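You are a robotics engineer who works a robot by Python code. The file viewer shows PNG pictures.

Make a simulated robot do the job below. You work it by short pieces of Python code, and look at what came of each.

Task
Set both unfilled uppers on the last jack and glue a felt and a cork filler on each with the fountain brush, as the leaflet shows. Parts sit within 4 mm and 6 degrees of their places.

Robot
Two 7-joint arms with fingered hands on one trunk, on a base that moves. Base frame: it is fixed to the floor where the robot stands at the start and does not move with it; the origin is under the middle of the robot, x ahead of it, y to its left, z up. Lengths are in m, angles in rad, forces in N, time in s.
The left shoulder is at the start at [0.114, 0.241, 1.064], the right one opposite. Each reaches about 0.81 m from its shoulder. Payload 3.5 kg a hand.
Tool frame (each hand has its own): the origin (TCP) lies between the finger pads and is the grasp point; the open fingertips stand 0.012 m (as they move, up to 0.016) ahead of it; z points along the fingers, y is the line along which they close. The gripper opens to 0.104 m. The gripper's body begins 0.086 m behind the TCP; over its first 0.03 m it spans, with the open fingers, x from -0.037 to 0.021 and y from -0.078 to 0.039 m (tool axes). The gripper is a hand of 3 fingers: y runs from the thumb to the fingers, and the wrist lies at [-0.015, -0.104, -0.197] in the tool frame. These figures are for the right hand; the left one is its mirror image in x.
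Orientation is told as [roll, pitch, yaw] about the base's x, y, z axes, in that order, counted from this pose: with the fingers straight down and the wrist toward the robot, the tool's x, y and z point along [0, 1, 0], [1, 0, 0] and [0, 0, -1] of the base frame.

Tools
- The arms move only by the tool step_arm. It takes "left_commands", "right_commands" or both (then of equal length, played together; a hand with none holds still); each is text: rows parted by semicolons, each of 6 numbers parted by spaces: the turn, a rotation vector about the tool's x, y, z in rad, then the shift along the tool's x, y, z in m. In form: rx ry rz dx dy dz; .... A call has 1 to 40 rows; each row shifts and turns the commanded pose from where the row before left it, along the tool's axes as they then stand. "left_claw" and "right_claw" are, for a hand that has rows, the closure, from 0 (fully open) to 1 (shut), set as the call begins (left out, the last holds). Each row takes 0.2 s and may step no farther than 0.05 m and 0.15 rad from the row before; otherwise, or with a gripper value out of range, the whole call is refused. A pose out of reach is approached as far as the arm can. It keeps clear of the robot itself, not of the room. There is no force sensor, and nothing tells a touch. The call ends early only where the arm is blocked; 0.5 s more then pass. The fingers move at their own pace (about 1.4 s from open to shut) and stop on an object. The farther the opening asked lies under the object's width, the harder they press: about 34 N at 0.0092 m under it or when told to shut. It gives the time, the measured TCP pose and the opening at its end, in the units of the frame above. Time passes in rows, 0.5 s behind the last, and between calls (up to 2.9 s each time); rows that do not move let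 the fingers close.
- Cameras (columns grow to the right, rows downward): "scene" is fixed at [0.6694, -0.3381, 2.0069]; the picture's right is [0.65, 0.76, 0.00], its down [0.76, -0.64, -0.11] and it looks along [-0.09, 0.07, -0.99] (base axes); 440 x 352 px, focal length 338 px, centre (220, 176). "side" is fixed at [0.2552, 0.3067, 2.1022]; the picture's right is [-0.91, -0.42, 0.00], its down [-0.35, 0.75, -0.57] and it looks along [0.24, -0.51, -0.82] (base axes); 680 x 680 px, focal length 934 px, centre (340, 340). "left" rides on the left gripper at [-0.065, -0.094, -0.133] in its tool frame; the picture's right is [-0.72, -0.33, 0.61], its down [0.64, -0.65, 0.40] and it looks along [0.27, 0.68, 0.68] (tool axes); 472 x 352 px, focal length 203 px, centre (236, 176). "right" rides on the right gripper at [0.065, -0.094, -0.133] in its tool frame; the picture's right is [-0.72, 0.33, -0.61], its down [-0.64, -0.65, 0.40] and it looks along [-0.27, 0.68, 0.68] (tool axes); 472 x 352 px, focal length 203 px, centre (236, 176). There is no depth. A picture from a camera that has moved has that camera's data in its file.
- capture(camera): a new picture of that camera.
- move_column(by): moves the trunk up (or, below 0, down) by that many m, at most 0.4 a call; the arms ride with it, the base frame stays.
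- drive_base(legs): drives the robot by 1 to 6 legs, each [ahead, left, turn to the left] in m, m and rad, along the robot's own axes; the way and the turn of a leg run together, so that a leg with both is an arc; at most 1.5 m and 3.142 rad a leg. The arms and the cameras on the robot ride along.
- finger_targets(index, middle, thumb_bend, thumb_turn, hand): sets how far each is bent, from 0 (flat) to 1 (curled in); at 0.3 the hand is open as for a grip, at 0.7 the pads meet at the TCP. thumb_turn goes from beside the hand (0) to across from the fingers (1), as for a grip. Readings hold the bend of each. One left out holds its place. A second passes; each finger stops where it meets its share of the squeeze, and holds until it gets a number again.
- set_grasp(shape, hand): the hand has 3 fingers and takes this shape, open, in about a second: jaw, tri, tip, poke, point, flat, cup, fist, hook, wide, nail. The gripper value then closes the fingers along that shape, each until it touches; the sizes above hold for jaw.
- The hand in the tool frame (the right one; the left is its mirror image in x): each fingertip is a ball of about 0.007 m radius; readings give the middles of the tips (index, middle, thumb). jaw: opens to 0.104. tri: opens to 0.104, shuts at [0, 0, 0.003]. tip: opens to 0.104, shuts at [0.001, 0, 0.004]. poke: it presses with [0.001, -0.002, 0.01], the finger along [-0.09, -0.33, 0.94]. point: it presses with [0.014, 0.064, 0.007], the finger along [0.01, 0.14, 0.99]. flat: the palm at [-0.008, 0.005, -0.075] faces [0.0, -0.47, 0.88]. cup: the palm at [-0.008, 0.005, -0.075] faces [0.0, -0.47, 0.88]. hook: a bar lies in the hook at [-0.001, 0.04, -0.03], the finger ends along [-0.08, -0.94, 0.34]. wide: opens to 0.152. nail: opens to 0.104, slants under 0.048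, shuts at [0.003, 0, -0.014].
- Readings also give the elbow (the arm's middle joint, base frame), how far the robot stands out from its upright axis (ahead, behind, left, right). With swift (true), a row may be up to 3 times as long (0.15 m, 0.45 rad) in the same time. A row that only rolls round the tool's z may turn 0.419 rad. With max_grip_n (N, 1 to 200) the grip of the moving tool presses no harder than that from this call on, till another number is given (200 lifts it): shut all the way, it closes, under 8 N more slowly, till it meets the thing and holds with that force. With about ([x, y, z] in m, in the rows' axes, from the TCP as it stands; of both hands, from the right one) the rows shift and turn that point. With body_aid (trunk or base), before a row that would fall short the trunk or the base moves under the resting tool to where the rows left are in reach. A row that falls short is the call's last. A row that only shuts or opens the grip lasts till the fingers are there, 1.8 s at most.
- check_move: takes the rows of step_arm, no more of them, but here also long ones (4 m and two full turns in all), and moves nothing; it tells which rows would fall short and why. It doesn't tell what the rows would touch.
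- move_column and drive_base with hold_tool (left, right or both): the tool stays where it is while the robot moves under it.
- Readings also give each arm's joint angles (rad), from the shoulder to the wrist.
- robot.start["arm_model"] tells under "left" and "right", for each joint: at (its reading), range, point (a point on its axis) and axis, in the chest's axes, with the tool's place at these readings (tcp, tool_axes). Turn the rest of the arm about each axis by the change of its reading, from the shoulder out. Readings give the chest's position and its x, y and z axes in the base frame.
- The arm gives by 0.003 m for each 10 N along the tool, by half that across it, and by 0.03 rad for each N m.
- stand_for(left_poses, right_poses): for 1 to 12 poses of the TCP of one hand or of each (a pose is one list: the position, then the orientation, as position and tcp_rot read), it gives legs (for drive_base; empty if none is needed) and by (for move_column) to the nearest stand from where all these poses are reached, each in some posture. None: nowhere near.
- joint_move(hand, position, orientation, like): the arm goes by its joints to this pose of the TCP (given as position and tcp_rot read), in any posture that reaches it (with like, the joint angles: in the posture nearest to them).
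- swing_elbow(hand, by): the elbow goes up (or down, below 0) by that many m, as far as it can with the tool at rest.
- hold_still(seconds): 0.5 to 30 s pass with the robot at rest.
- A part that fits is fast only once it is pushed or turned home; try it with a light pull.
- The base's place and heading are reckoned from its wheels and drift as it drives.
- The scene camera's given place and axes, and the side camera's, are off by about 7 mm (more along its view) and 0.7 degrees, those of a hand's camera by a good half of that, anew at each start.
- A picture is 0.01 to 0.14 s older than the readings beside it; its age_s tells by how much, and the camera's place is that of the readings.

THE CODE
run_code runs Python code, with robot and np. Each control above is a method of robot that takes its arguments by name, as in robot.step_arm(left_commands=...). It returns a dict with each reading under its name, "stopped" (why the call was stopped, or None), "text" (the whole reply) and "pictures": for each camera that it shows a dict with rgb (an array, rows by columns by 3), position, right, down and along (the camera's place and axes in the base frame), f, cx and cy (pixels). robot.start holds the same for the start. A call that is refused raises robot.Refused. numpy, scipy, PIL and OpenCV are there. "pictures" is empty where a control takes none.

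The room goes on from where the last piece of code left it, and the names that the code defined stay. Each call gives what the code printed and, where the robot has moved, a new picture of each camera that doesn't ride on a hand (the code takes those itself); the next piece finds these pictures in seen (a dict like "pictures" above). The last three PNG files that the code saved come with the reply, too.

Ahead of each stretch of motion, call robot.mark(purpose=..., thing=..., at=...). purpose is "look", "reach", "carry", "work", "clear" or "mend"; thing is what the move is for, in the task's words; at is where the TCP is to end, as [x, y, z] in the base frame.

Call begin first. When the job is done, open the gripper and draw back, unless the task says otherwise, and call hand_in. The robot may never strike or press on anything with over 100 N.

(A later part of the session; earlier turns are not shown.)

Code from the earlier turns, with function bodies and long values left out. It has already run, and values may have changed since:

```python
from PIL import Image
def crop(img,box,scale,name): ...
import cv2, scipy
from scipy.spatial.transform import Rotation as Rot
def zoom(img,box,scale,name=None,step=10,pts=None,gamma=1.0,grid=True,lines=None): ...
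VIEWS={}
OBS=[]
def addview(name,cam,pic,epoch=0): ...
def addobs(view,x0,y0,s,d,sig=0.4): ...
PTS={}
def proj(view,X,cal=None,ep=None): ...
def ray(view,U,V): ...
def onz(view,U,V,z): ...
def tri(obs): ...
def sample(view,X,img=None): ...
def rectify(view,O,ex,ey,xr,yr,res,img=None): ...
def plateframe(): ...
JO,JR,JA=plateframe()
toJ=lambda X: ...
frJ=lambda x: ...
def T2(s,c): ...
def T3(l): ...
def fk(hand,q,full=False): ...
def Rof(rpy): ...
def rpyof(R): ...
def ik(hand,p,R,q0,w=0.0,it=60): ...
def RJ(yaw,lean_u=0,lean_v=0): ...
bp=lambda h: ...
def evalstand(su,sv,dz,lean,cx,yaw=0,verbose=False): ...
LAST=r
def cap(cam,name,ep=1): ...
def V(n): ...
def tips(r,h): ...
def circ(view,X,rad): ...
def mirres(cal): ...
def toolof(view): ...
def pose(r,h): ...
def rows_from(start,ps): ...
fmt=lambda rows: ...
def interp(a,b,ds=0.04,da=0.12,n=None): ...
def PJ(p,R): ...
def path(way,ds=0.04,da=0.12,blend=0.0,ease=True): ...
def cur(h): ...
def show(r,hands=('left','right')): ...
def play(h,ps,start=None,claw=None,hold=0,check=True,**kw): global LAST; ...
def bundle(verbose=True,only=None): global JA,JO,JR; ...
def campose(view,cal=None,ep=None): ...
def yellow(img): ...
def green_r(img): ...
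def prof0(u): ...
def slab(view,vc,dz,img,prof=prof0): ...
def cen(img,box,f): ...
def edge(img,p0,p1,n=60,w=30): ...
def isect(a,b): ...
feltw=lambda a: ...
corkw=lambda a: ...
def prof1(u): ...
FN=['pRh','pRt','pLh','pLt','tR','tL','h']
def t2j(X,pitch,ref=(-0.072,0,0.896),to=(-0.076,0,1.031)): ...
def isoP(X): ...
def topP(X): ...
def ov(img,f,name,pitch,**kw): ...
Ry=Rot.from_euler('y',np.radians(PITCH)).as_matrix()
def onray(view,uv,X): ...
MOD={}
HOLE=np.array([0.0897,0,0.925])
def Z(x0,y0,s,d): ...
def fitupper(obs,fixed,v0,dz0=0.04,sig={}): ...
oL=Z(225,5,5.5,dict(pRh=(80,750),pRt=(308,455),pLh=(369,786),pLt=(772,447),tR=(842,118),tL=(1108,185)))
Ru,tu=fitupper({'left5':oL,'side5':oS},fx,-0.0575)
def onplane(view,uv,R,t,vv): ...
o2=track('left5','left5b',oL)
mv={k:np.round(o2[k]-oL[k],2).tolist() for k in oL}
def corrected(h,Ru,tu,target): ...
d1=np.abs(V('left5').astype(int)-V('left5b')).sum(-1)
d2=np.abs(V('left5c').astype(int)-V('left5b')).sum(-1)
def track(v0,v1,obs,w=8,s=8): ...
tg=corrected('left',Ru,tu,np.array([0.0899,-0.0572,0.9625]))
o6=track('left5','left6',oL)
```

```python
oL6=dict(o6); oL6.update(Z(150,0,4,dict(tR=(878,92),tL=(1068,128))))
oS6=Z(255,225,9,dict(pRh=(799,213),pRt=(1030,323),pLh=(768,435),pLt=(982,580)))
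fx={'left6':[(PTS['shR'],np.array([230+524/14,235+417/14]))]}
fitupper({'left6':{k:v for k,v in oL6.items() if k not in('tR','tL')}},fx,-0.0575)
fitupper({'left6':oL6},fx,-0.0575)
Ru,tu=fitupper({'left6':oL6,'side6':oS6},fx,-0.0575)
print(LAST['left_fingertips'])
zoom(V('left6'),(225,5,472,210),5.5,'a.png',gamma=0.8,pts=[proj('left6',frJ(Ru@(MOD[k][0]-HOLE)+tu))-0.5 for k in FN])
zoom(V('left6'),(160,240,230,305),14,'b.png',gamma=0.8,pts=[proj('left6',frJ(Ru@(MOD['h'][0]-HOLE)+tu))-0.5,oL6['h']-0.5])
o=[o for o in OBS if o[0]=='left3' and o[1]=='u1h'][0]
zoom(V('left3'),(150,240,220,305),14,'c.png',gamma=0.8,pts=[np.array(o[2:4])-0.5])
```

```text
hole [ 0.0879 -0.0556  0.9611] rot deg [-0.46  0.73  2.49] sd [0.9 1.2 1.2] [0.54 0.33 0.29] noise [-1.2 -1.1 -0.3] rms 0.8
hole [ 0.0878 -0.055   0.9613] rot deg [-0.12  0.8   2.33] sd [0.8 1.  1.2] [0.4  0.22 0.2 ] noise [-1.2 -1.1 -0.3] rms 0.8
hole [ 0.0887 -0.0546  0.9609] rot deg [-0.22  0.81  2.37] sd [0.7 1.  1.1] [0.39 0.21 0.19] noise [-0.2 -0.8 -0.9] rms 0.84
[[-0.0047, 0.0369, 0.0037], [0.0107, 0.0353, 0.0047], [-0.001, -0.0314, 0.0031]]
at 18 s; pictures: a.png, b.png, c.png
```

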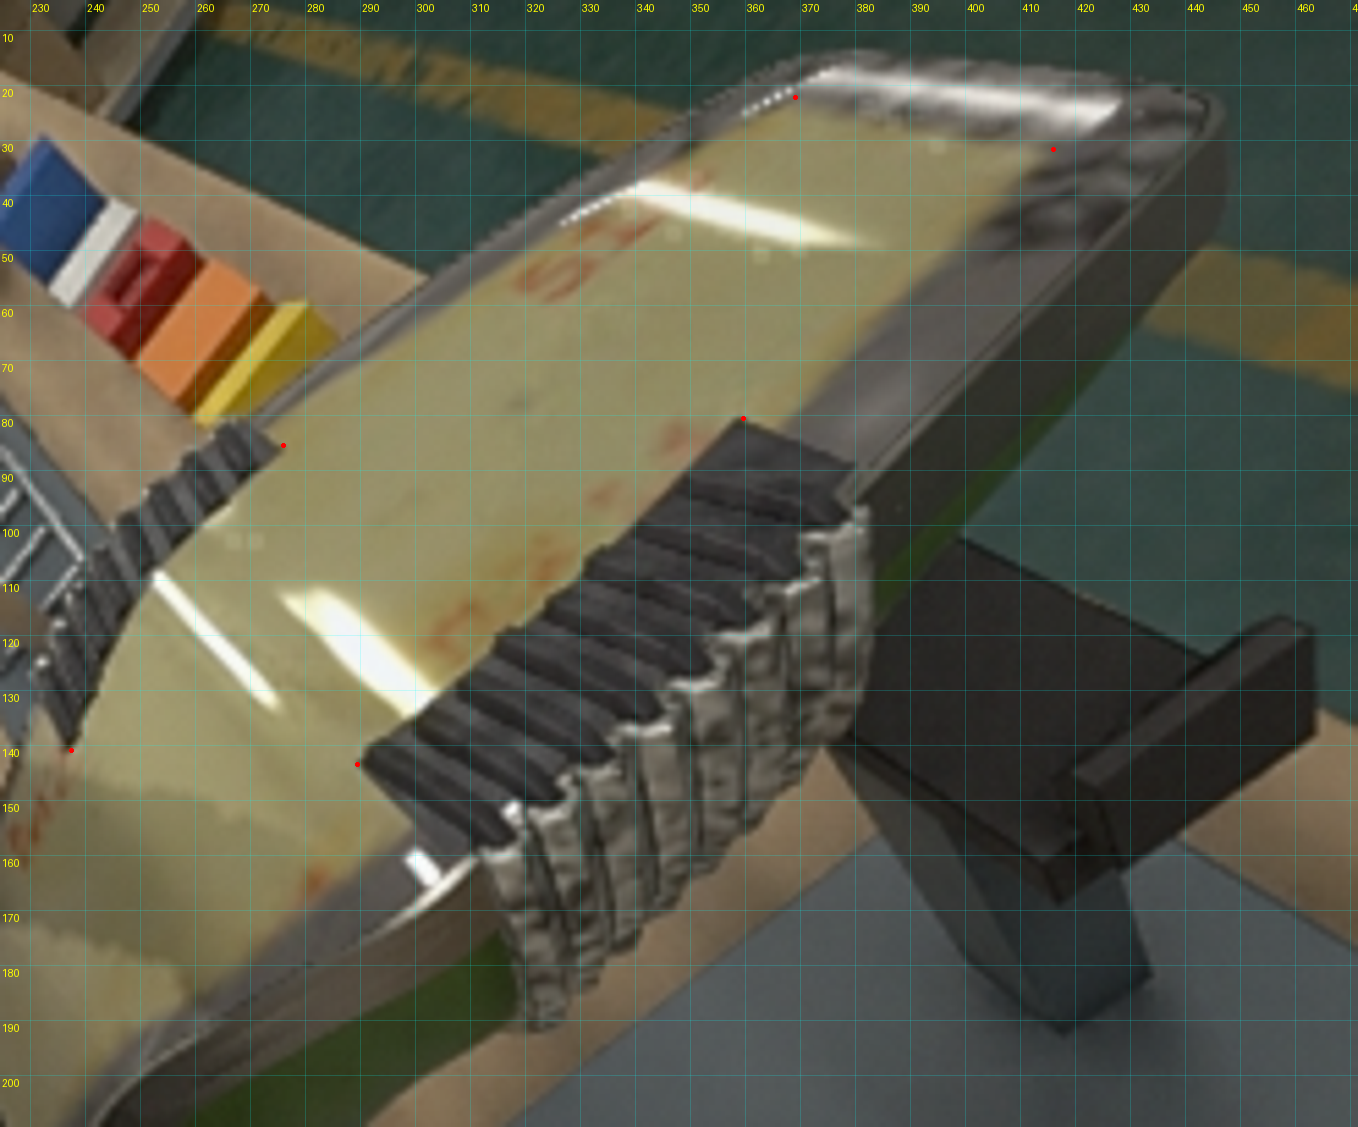

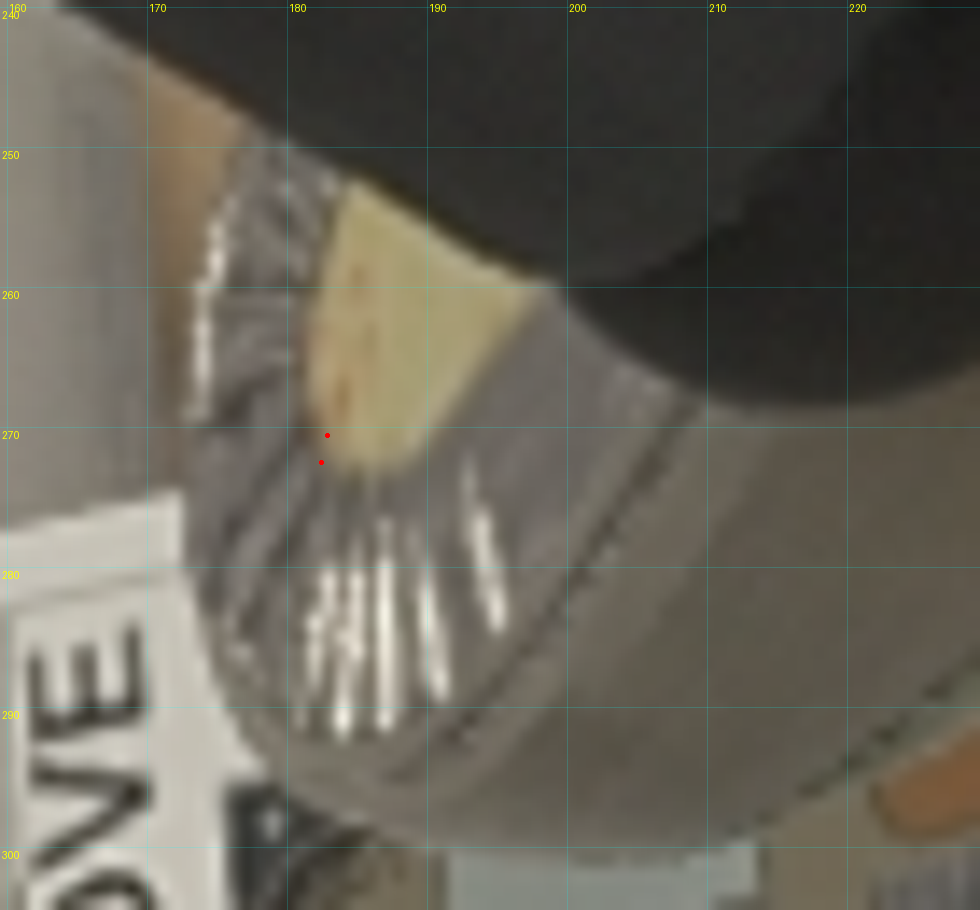

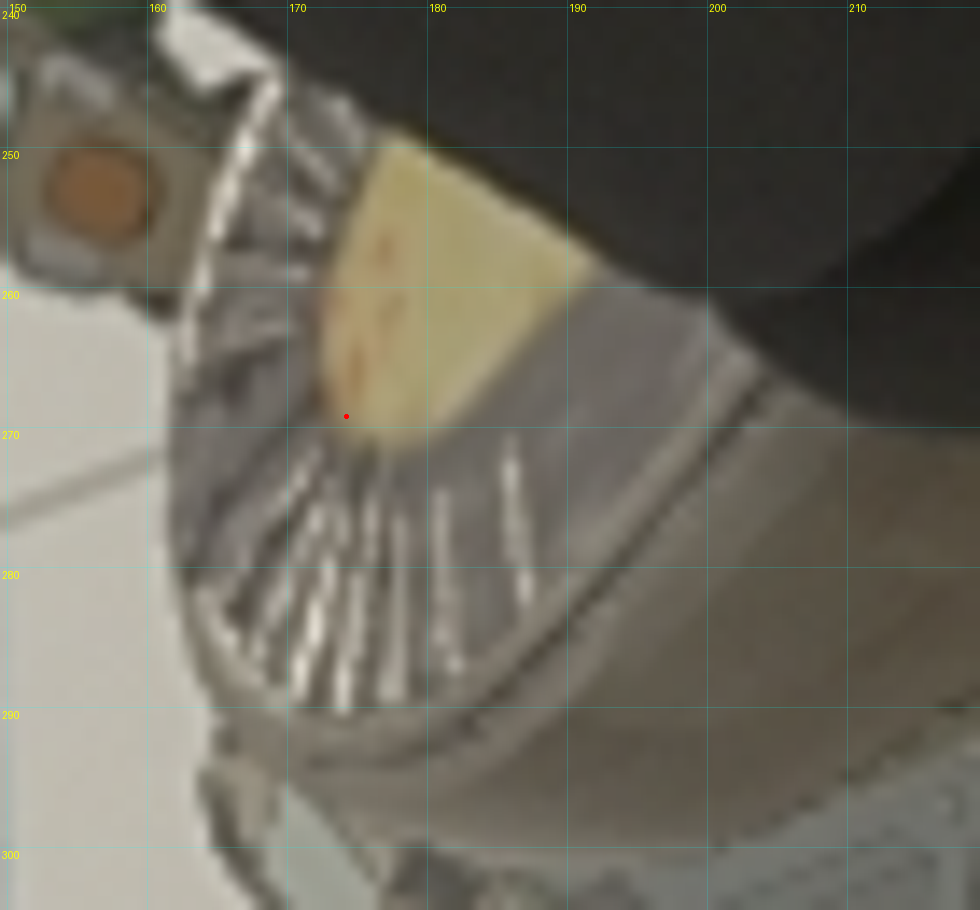

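```python
Rc=Rot.from_euler('y',np.radians(0.8)).as_matrix()
tu_=np.array([0.0884,-0.0549,0.961])
a=corrected('left',Rc,tu_,np.array([0.0899,-0.0572,0.959])); b=corrected('left',Rc,tu_,np.array([0.0899,-0.0572,0.947]))
r=play('left',interp(cur('left'),a,n=2)+interp(a,b,n=5),hold=1)
cap('left','left7'); cap('side','side7')
def upperobs(vprev,oprev,v):
    o=track(vprev,v,{k:oprev[k] for k in oprev},w=7,s=10); print({k:np.round(o[k]-oprev[k],1).tolist() for k in o}); return o
oL7=upperobs('left6',oL6,'left7')
Ru,tu=fitupper({'left7':{k:v for k,v in oL7.items() if k not in('tR','tL')}},{},-0.0575); print(r['left_fingertips'])
zoom(V('left7'),(150,0,472,352),4,'a.png',gamma=0.7,pts=[oL7[k]-0.5 for k in oL7])
zoom(V('side7'),(255,225,405,320),9,'b.png',gamma=0.7)
```

```text
stopped None t 19.7
left J [ 0.0191 -0.0593  1.0189] rpyJ [  8.2  -0.8 -88.5] open 0.0472 q [1.607, 0.415, -1.461, 1.665, 1.593, -0.986, -0.377] elbow [-0.117  0.303  1.195]
[0.2041, -0.3379, -0.251] [0.2459, -0.3492, 1.2176]
err J mm [ 1.3 -1.2 -0.7] deg [ 0.13  0.12 -0.1 ]
{'pRh': [-1.2, 0.0], 'pRt': [-1.8, -0.6], 'pLh': [-1.8, -0.4], 'pLt': [-2.2, -1.8], 'tR': [-2.0, -3.0], 'tL': [-1.8, -3.6], 'h': [1.4, 0.4]}
hole [ 0.0899 -0.0552  0.9465] rot deg [-0.33  0.71  2.71] sd [1.4 1.7 1.4] [0.54 0.33 0.3 ] noise [0. 0. 0.] rms 0.78
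[[-0.0047, 0.0369, 0.0037], [0.0107, 0.0353, 0.0047], [-0.001, -0.0314, 0.0031]]
at 20 s; pictures: scene, side, a.png, b.png
```

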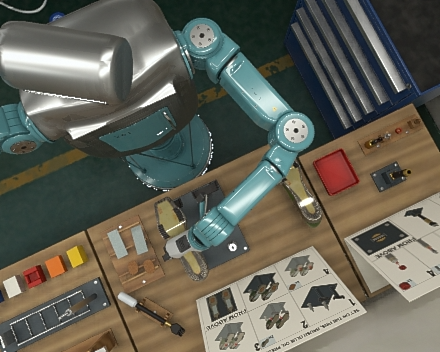

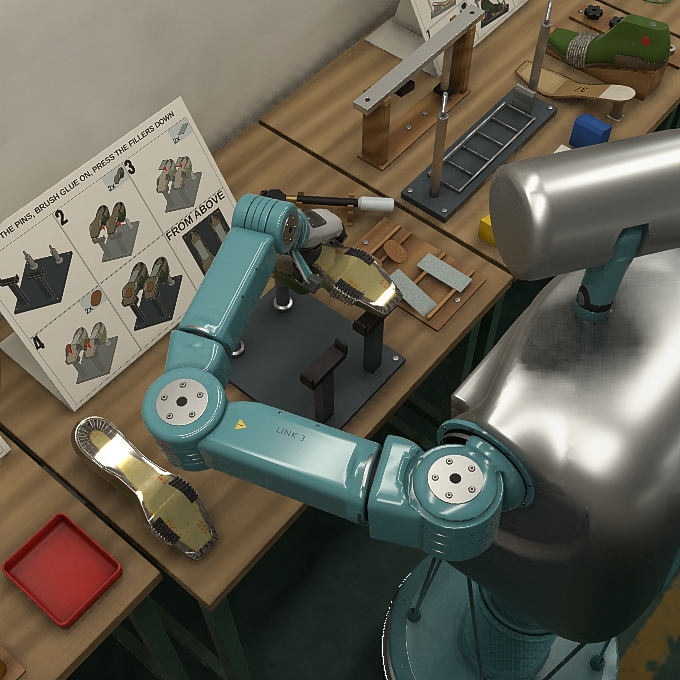

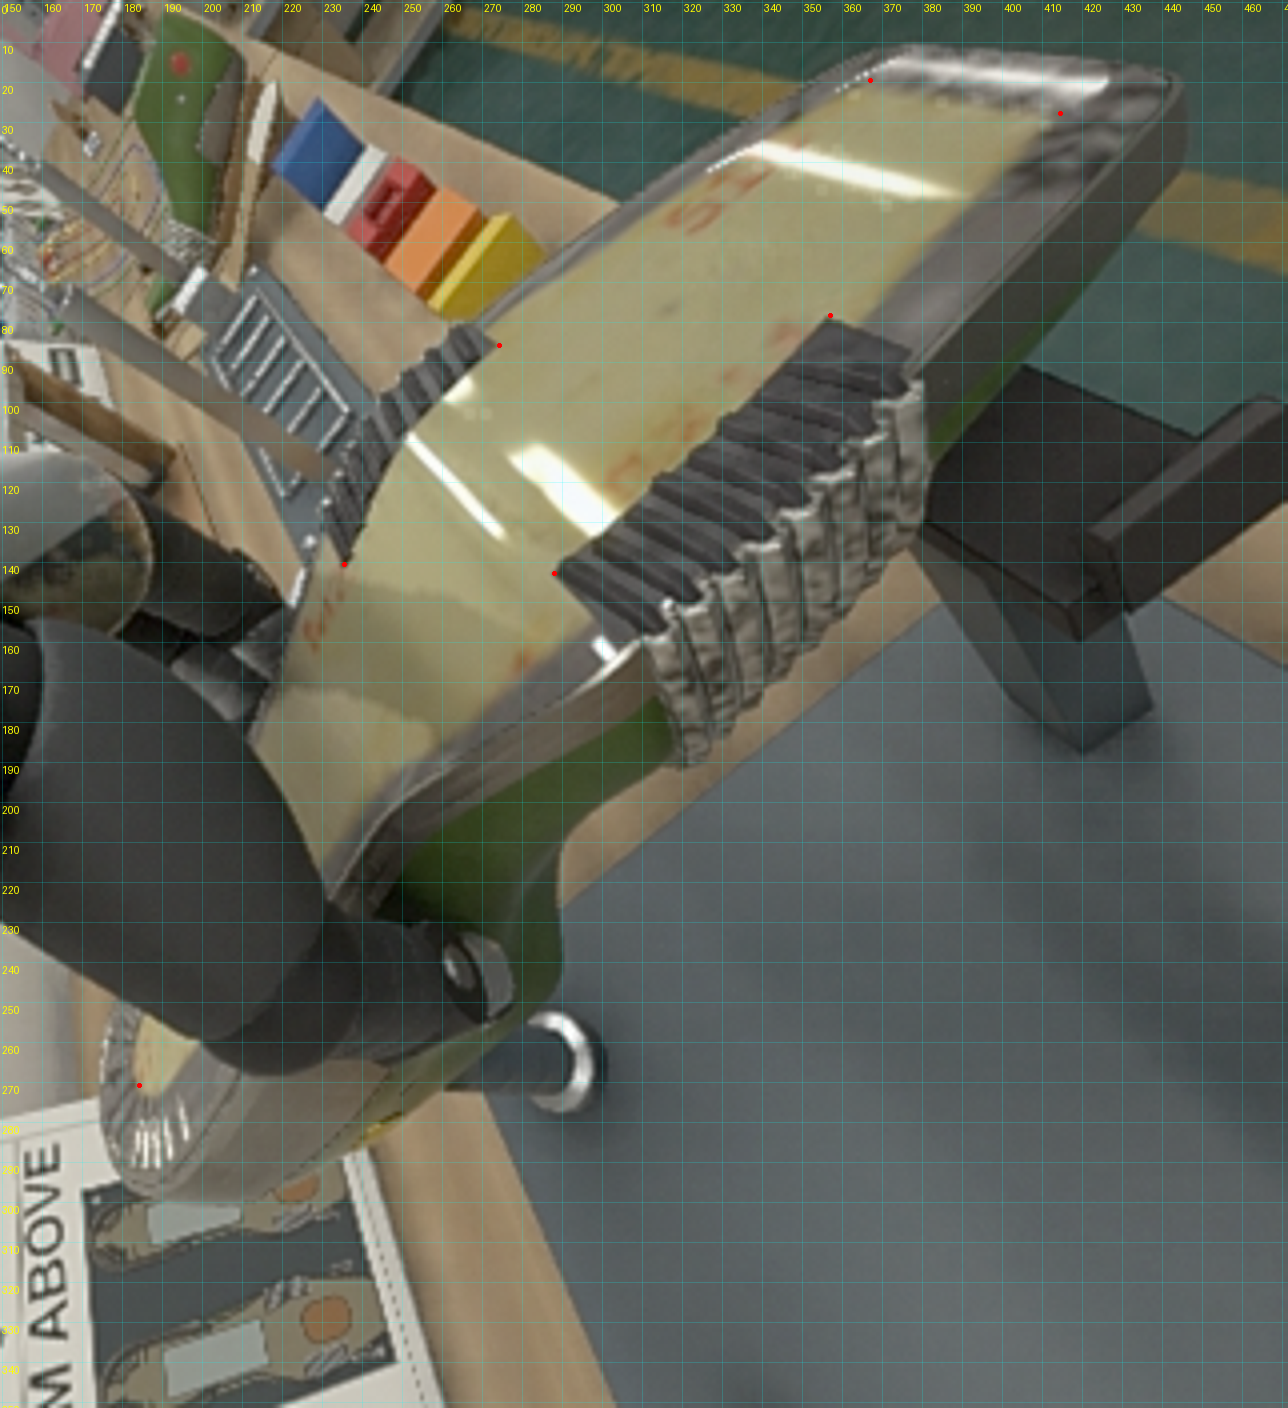

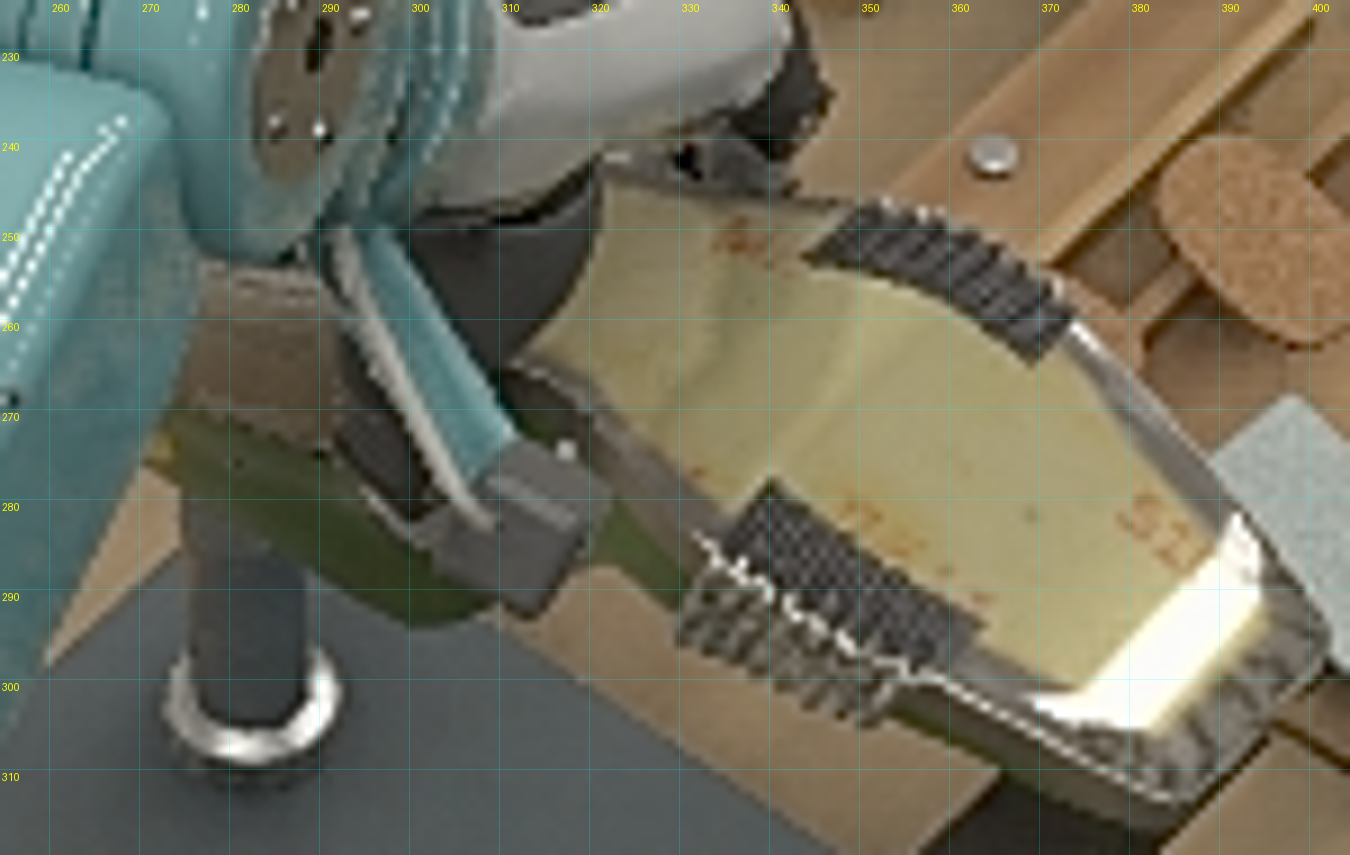

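```python
Rc=Rot.from_rotvec(np.radians([-0.3,0.9,2.6])).as_matrix()
tu_=np.array([0.0899,-0.0562,0.9465])
a=corrected('left',Rc,tu_,np.array([0.0899,-0.057,0.935])); b=corrected('left',Rc,tu_,np.array([0.0899,-0.057,0.9235]))
r=play('left',interp(cur('left'),a,n=3)+interp(a,b,n=4),hold=1)
cap('left','left8'); cap('side','side8')
oL8=upperobs('left7',oL7,'left8')
Ru,tu=fitupper({'left8':{k:v for k,v in oL8.items() if k not in('tR','tL')}},{},-0.0575); print(r['left_fingertips'])
zoom(V('left8'),(150,0,472,352),4,'a.png',gamma=0.7,pts=[oL8[k]-0.5 for k in oL8])
zoom(V('side8'),(265,240,415,340),9,'b.png',gamma=0.7)
```

```text
stopped None t 21.4
left J [ 0.0171 -0.0578  0.9988] rpyJ [  9.2  -0.6 -90.9] open 0.0472 q [1.564, 0.422, -1.482, 1.662, 1.58, -0.955, -0.449] elbow [-0.121  0.304  1.185]
[0.2041, -0.3379, -0.251] [0.2462, -0.3481, 1.2202]
err J mm [-0.8 -0.5  4. ] deg [-0.13 -0.07  0.2 ]
{'pRh': [-0.4, 0.0], 'pRt': [-0.2, 0.0], 'pLh': [-1.8, 1.2], 'pLt': [-0.2, 0.6], 'tR': [-7.0, 4.0], 'tL': [-7.6, 2.4], 'h': [0.0, -1.2]}
hole [ 0.0881 -0.0581  0.9276] rot deg [ 0.32  0.31 -0.81] sd [1.4 1.7 1.5] [0.53 0.33 0.29] noise [0. 0. 0.] rms 0.77
[[-0.0061, 0.037, 0.0038], [0.0103, 0.0368, 0.0036], [0.0002, -0.0312, 0.0031]]
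at 21 s; pictures: scene, side, a.png, b.png
```

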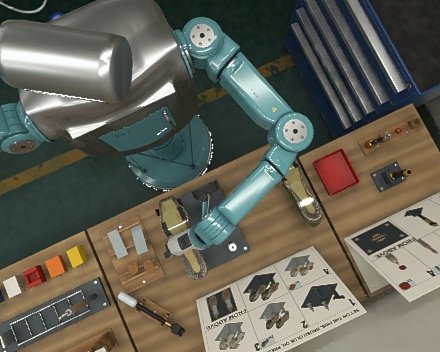

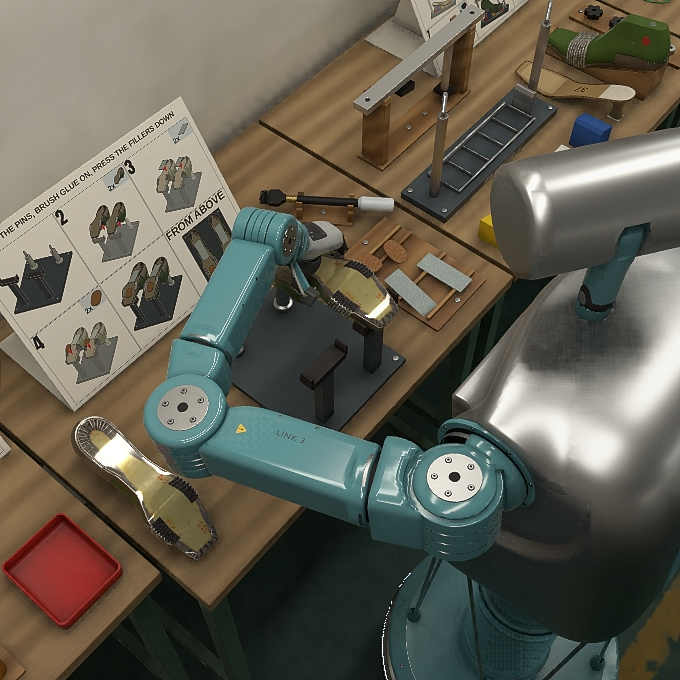

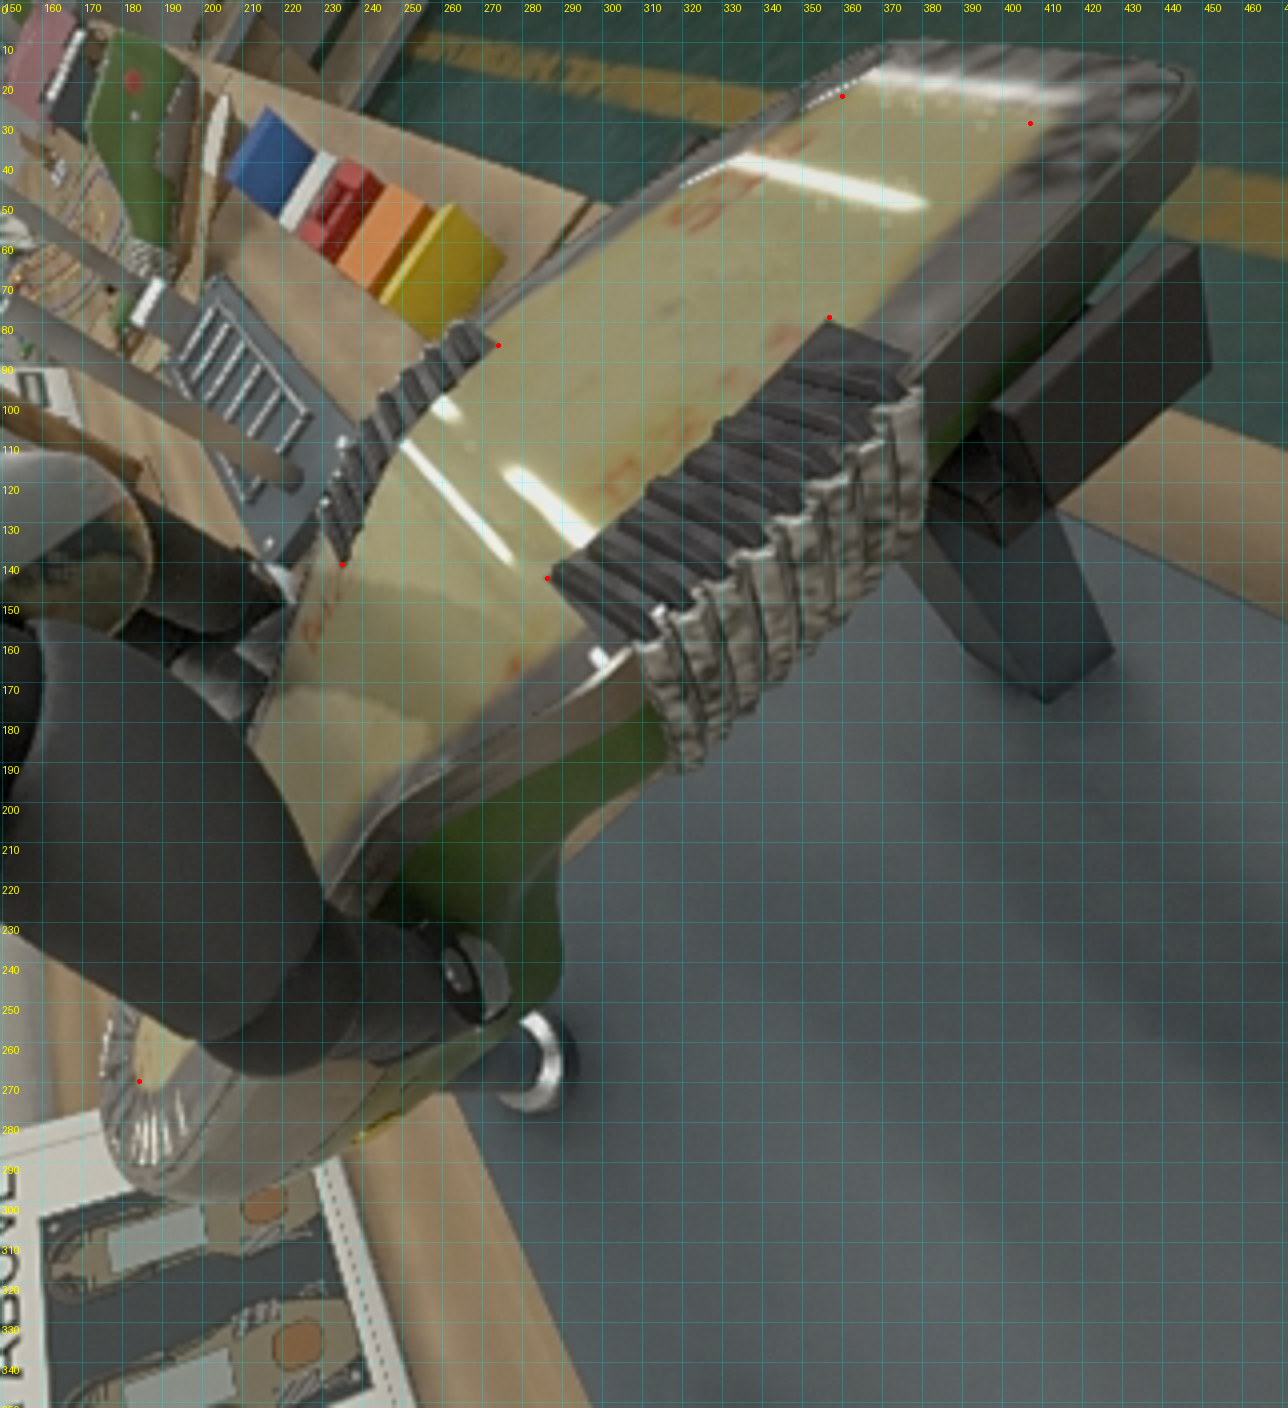

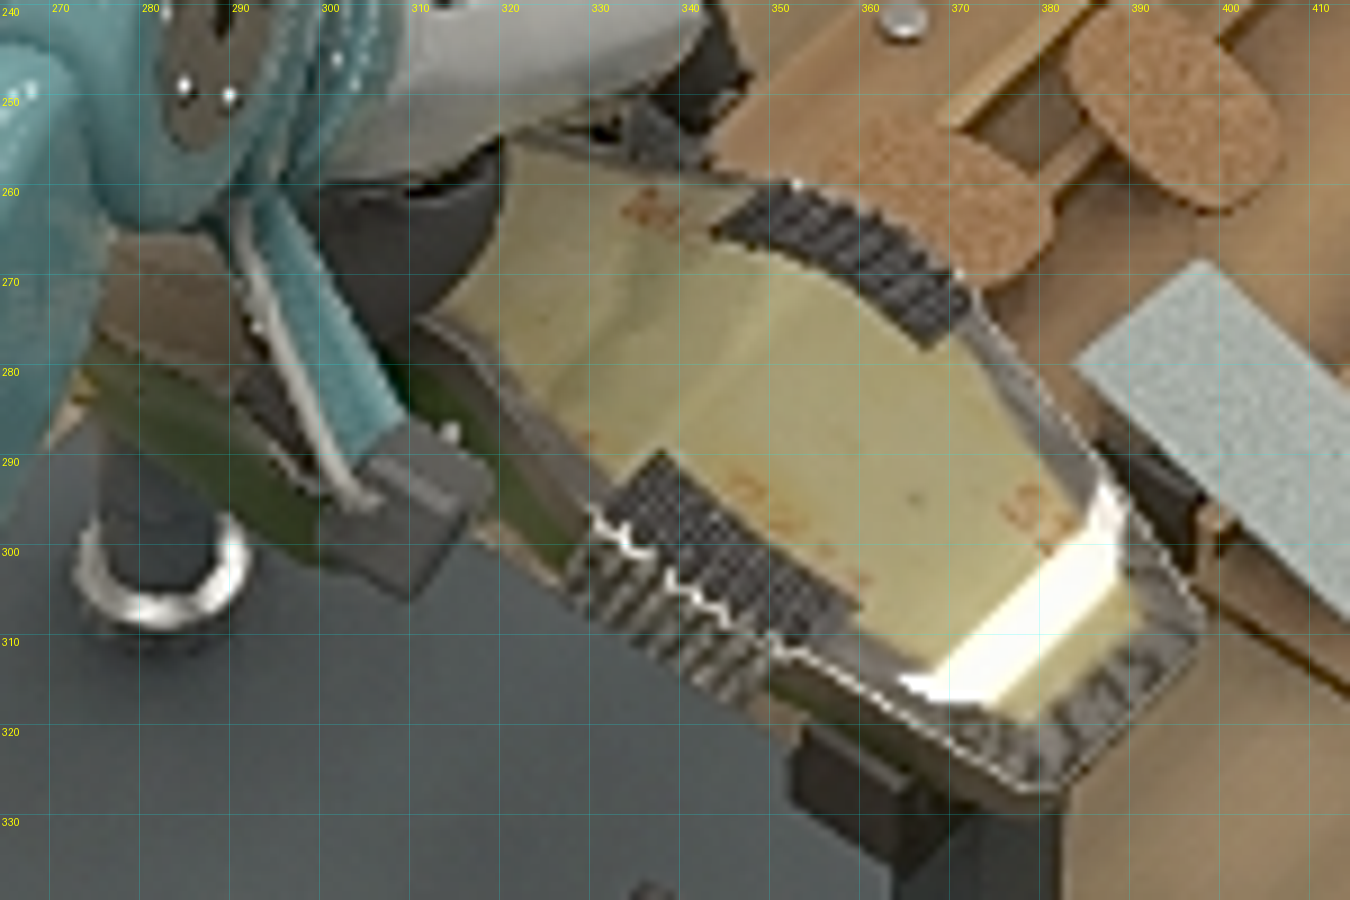

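```python
oS8=Z(265,240,9,dict(pRh=(708,230),pRt=(926,352),pLh=(660,449),pLt=(865,605),tR=(1145,622),tL=(1025,722)))
fitupper({'left8':{k:v for k,v in oL8.items() if k not in('tR','tL')},'side8':oS8},{},-0.0575)
def j2t(X): return (np.asarray(X)-(-0.076,0,1.031))@Ry+(-0.072,0,0.896)
G2=j2t([0.030,0,0.998])+[0,0.3257+0.0015,0]; print(G2)
p,R=cur('left')
robot.mark(purpose='clear',thing='the first upper on the last jack',at=list(p+[0,0,0.09]))
r=play('left',[(p+[0,0,0.003],R)],claw=0.22,hold=2,check=False)
cap('left','left9'); cap('side','side9')
p,R=cur('left'); pj=toJ(p); Rj=JR.T@R
robot.mark(purpose='reach',thing='the second unfilled upper',at=list(frJ(G2)))
Rg=RJ(-90,27)
way=[cur('left'),PJ(pj+[-0.008,0,0.085],Rj),PJ([-0.01,0.12,1.085],RJ(-90,18)),PJ(G2-0.15*Rg[:,2],Rg),PJ(G2-0.085*Rg[:,2],Rg)]
r=play('left',path(way,0.04,0.12,0.04))
cap('left','left10'); cap('side','side10'); cap('scene','scene10')
zoom(V('left10'),(0,0,472,352),3,'a.png',step=20,gamma=0.7,pts=[proj('left10',PTS[k])-0.5 for k in PTS if k[:2] in('u2','sF','sN')])
zoom(V('side10'),(245,225,415,340),8,'b.png',gamma=0.7)
zoom(V('scene10'),(140,185,240,295),10,'c.png',gamma=0.7)
```

```text
hole [ 0.0892 -0.0568  0.9277] rot deg [ 0.31  0.2  -0.7 ] sd [0.9 1.2 1.2] [0.47 0.32 0.25] noise [ 0.9  1.  -0.2] rms 0.79
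[0.03788091 0.3272     0.91184886]
stopped None t 22.5
left J [ 0.0169 -0.0581  0.9986] rpyJ [  9.1  -0.5 -91.1] open 0.0785 q [1.564, 0.421, -1.48, 1.66, 1.583, -0.956, -0.454] elbow [-0.121  0.304  1.185]
[0.2041, -0.3379, -0.251] [0.2461, -0.3482, 1.2201]
err J mm [-0.2 -0.3 -3.2] deg [ 0.12  0.06 -0.23]
stopped None t 26.0
left J [-0.0033  0.3306  0.9862] rpyJ [ 27.2  -0.2 -89.9] open 0.0797 q [1.29, 1.48, -1.3, 1.834, 2.105, -0.892, -1.628] elbow [-0.349  0.501  1.202]
[0.2041, -0.3378, -0.251] [0.2466, -0.3487, 1.2186]
err J mm [-2.6  3.4 -1.4] deg [-0.23 -0.22  0.13]
at 26 s; pictures: scene, side, a.png, b.png, c.png
```

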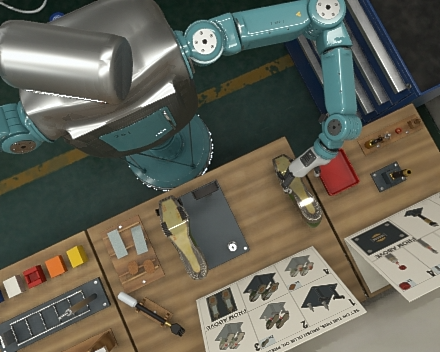

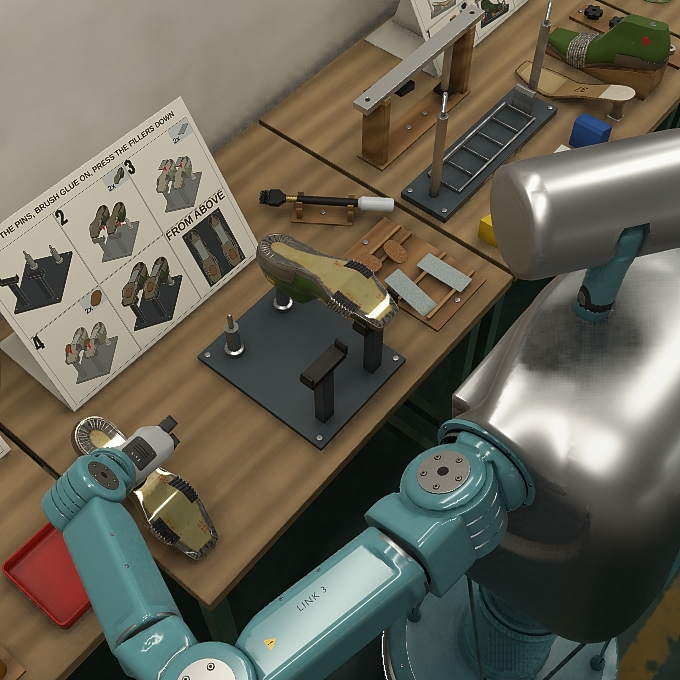

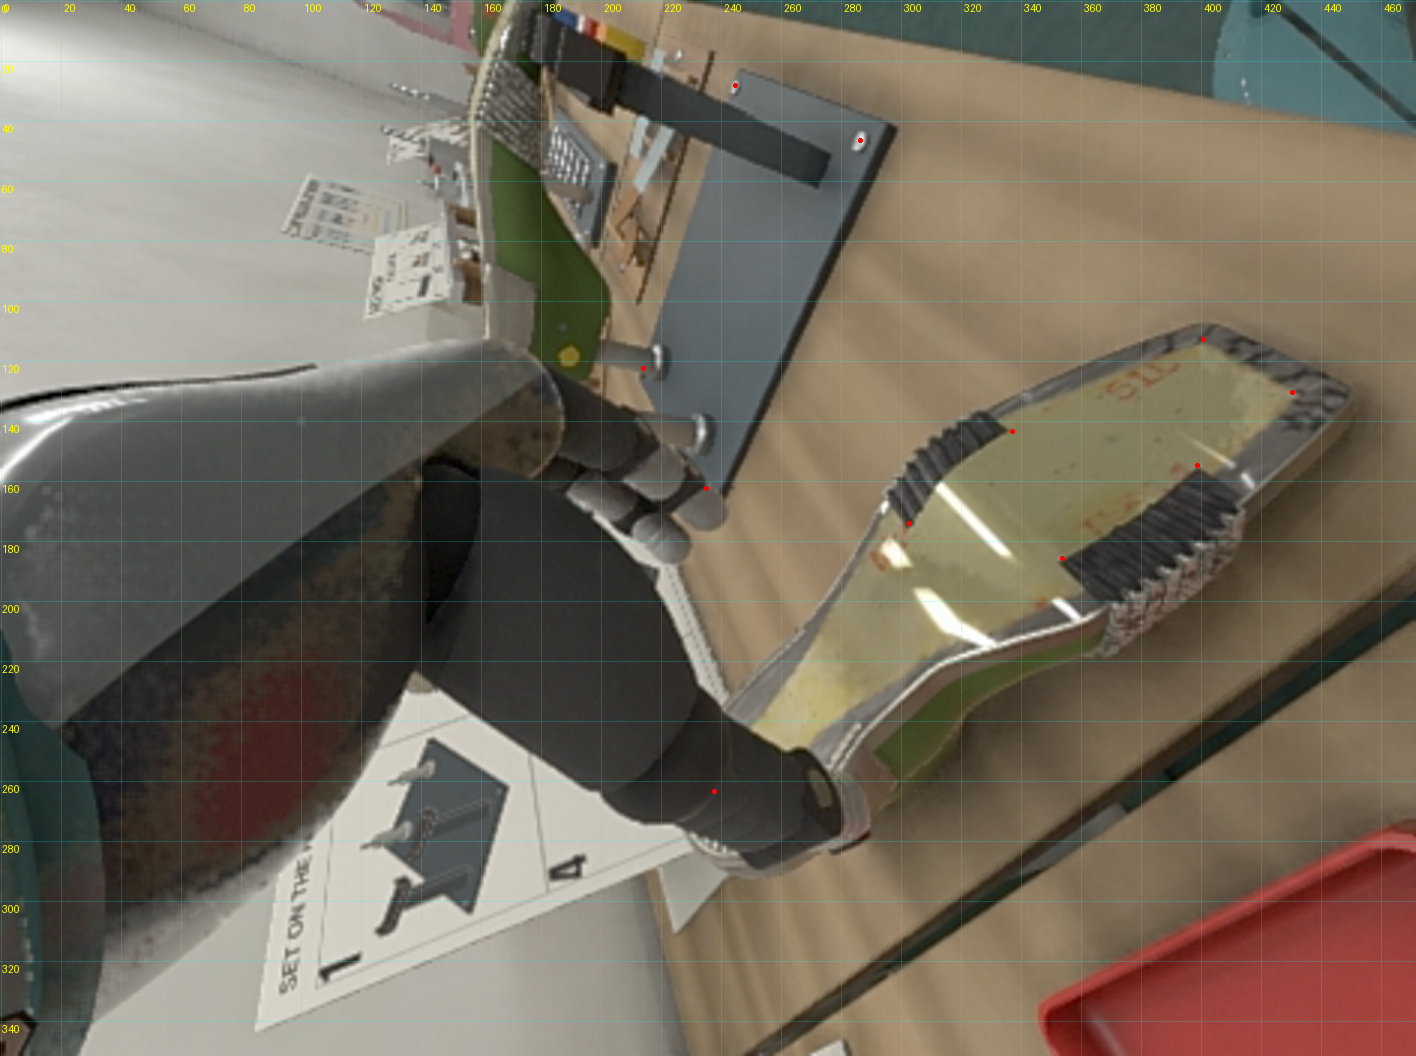

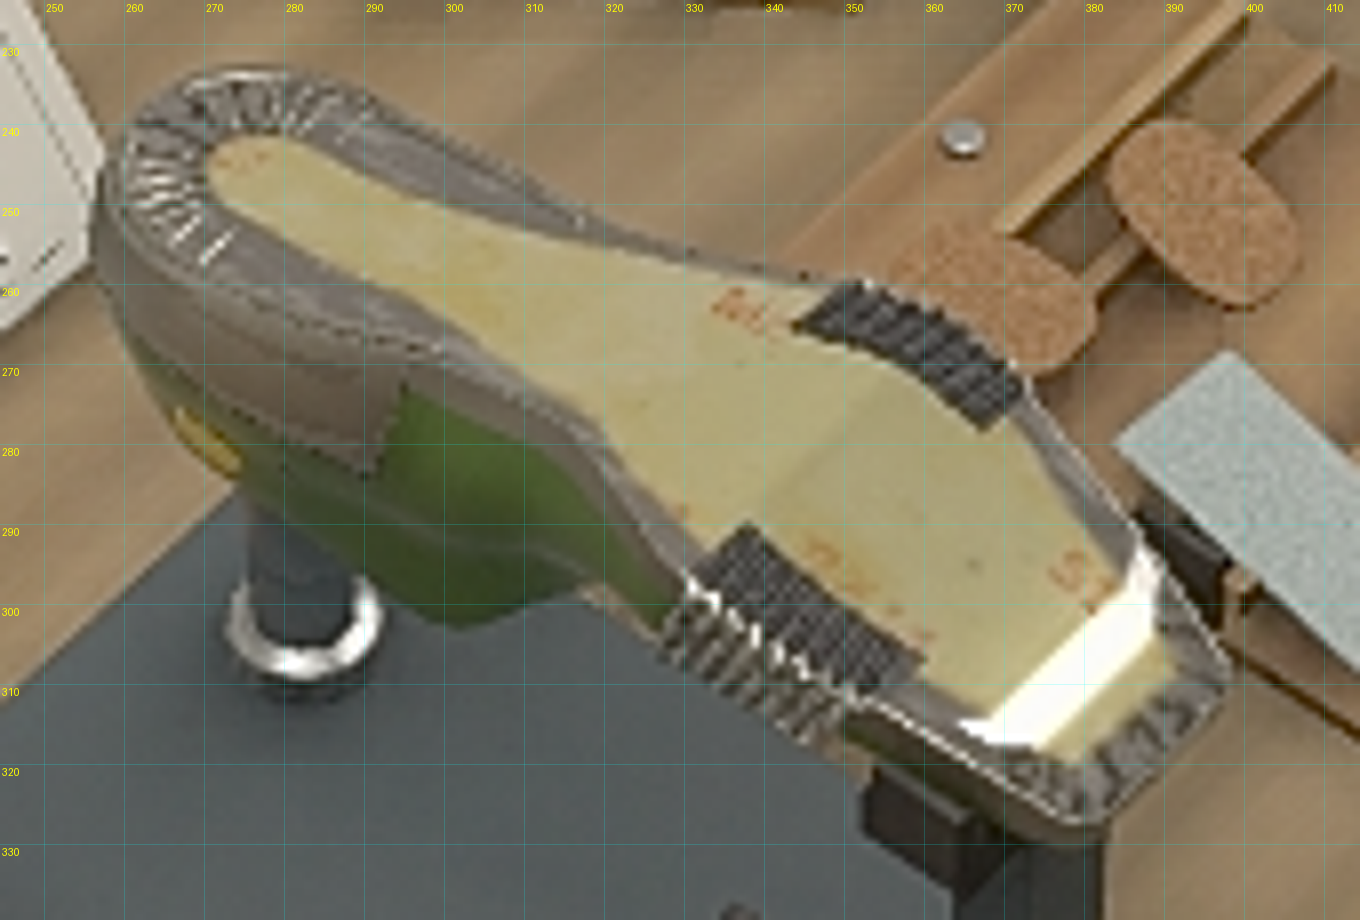

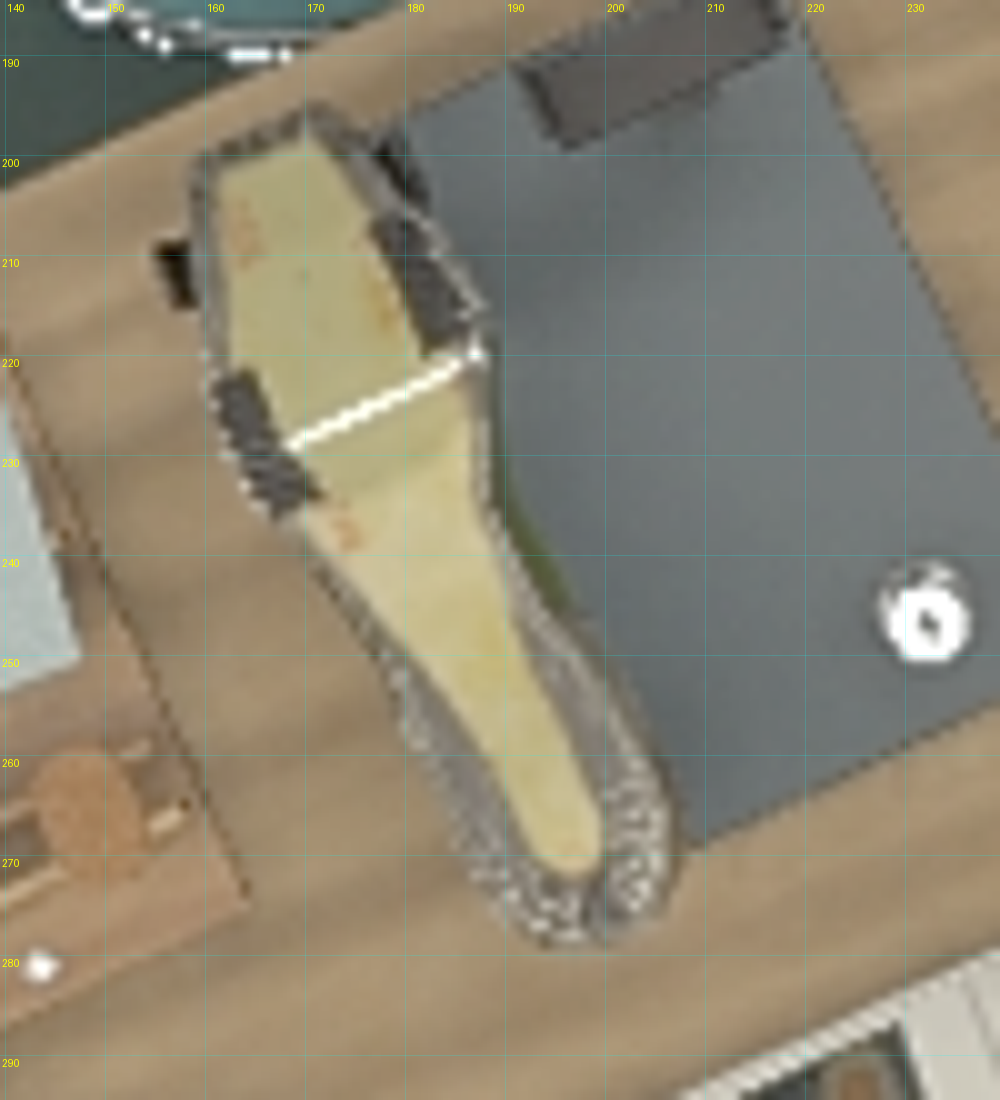

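```python
zoom(V('left10'),(140,0,260,160),8,'b.png',gamma=0.7,pts=[proj('left10',PTS[k])-0.5 for k in ('shR','shL','pinR')])
G2=np.array([0.038,0.3272,0.9118])
r=play('left',path([cur('left'),PJ(G2,Rg)],0.03,0.1))
cap('left','left11')
zoom(V('left11'),(150,0,472,352),4,'a.png',gamma=0.7,pts=[proj('left11',PTS[k])-0.5 for k in PTS if k[:2] in('u2','sF','sN')])
```

```text
stopped None t 27.4
left J [0.0387 0.3248 0.9109] rpyJ [ 26.9   0.1 -89.9] open 0.0797 q [1.215, 1.278, -1.391, 1.585, 2.135, -0.798, -1.792] elbow [-0.301  0.487  1.17 ]
[0.2041, -0.3379, -0.251] [0.2466, -0.3498, 1.2219]
err J mm [ 0.7 -2.4 -0.9] deg [0.06 0.13 0.07]
at 27 s; pictures: scene, side, b.png, a.png
```

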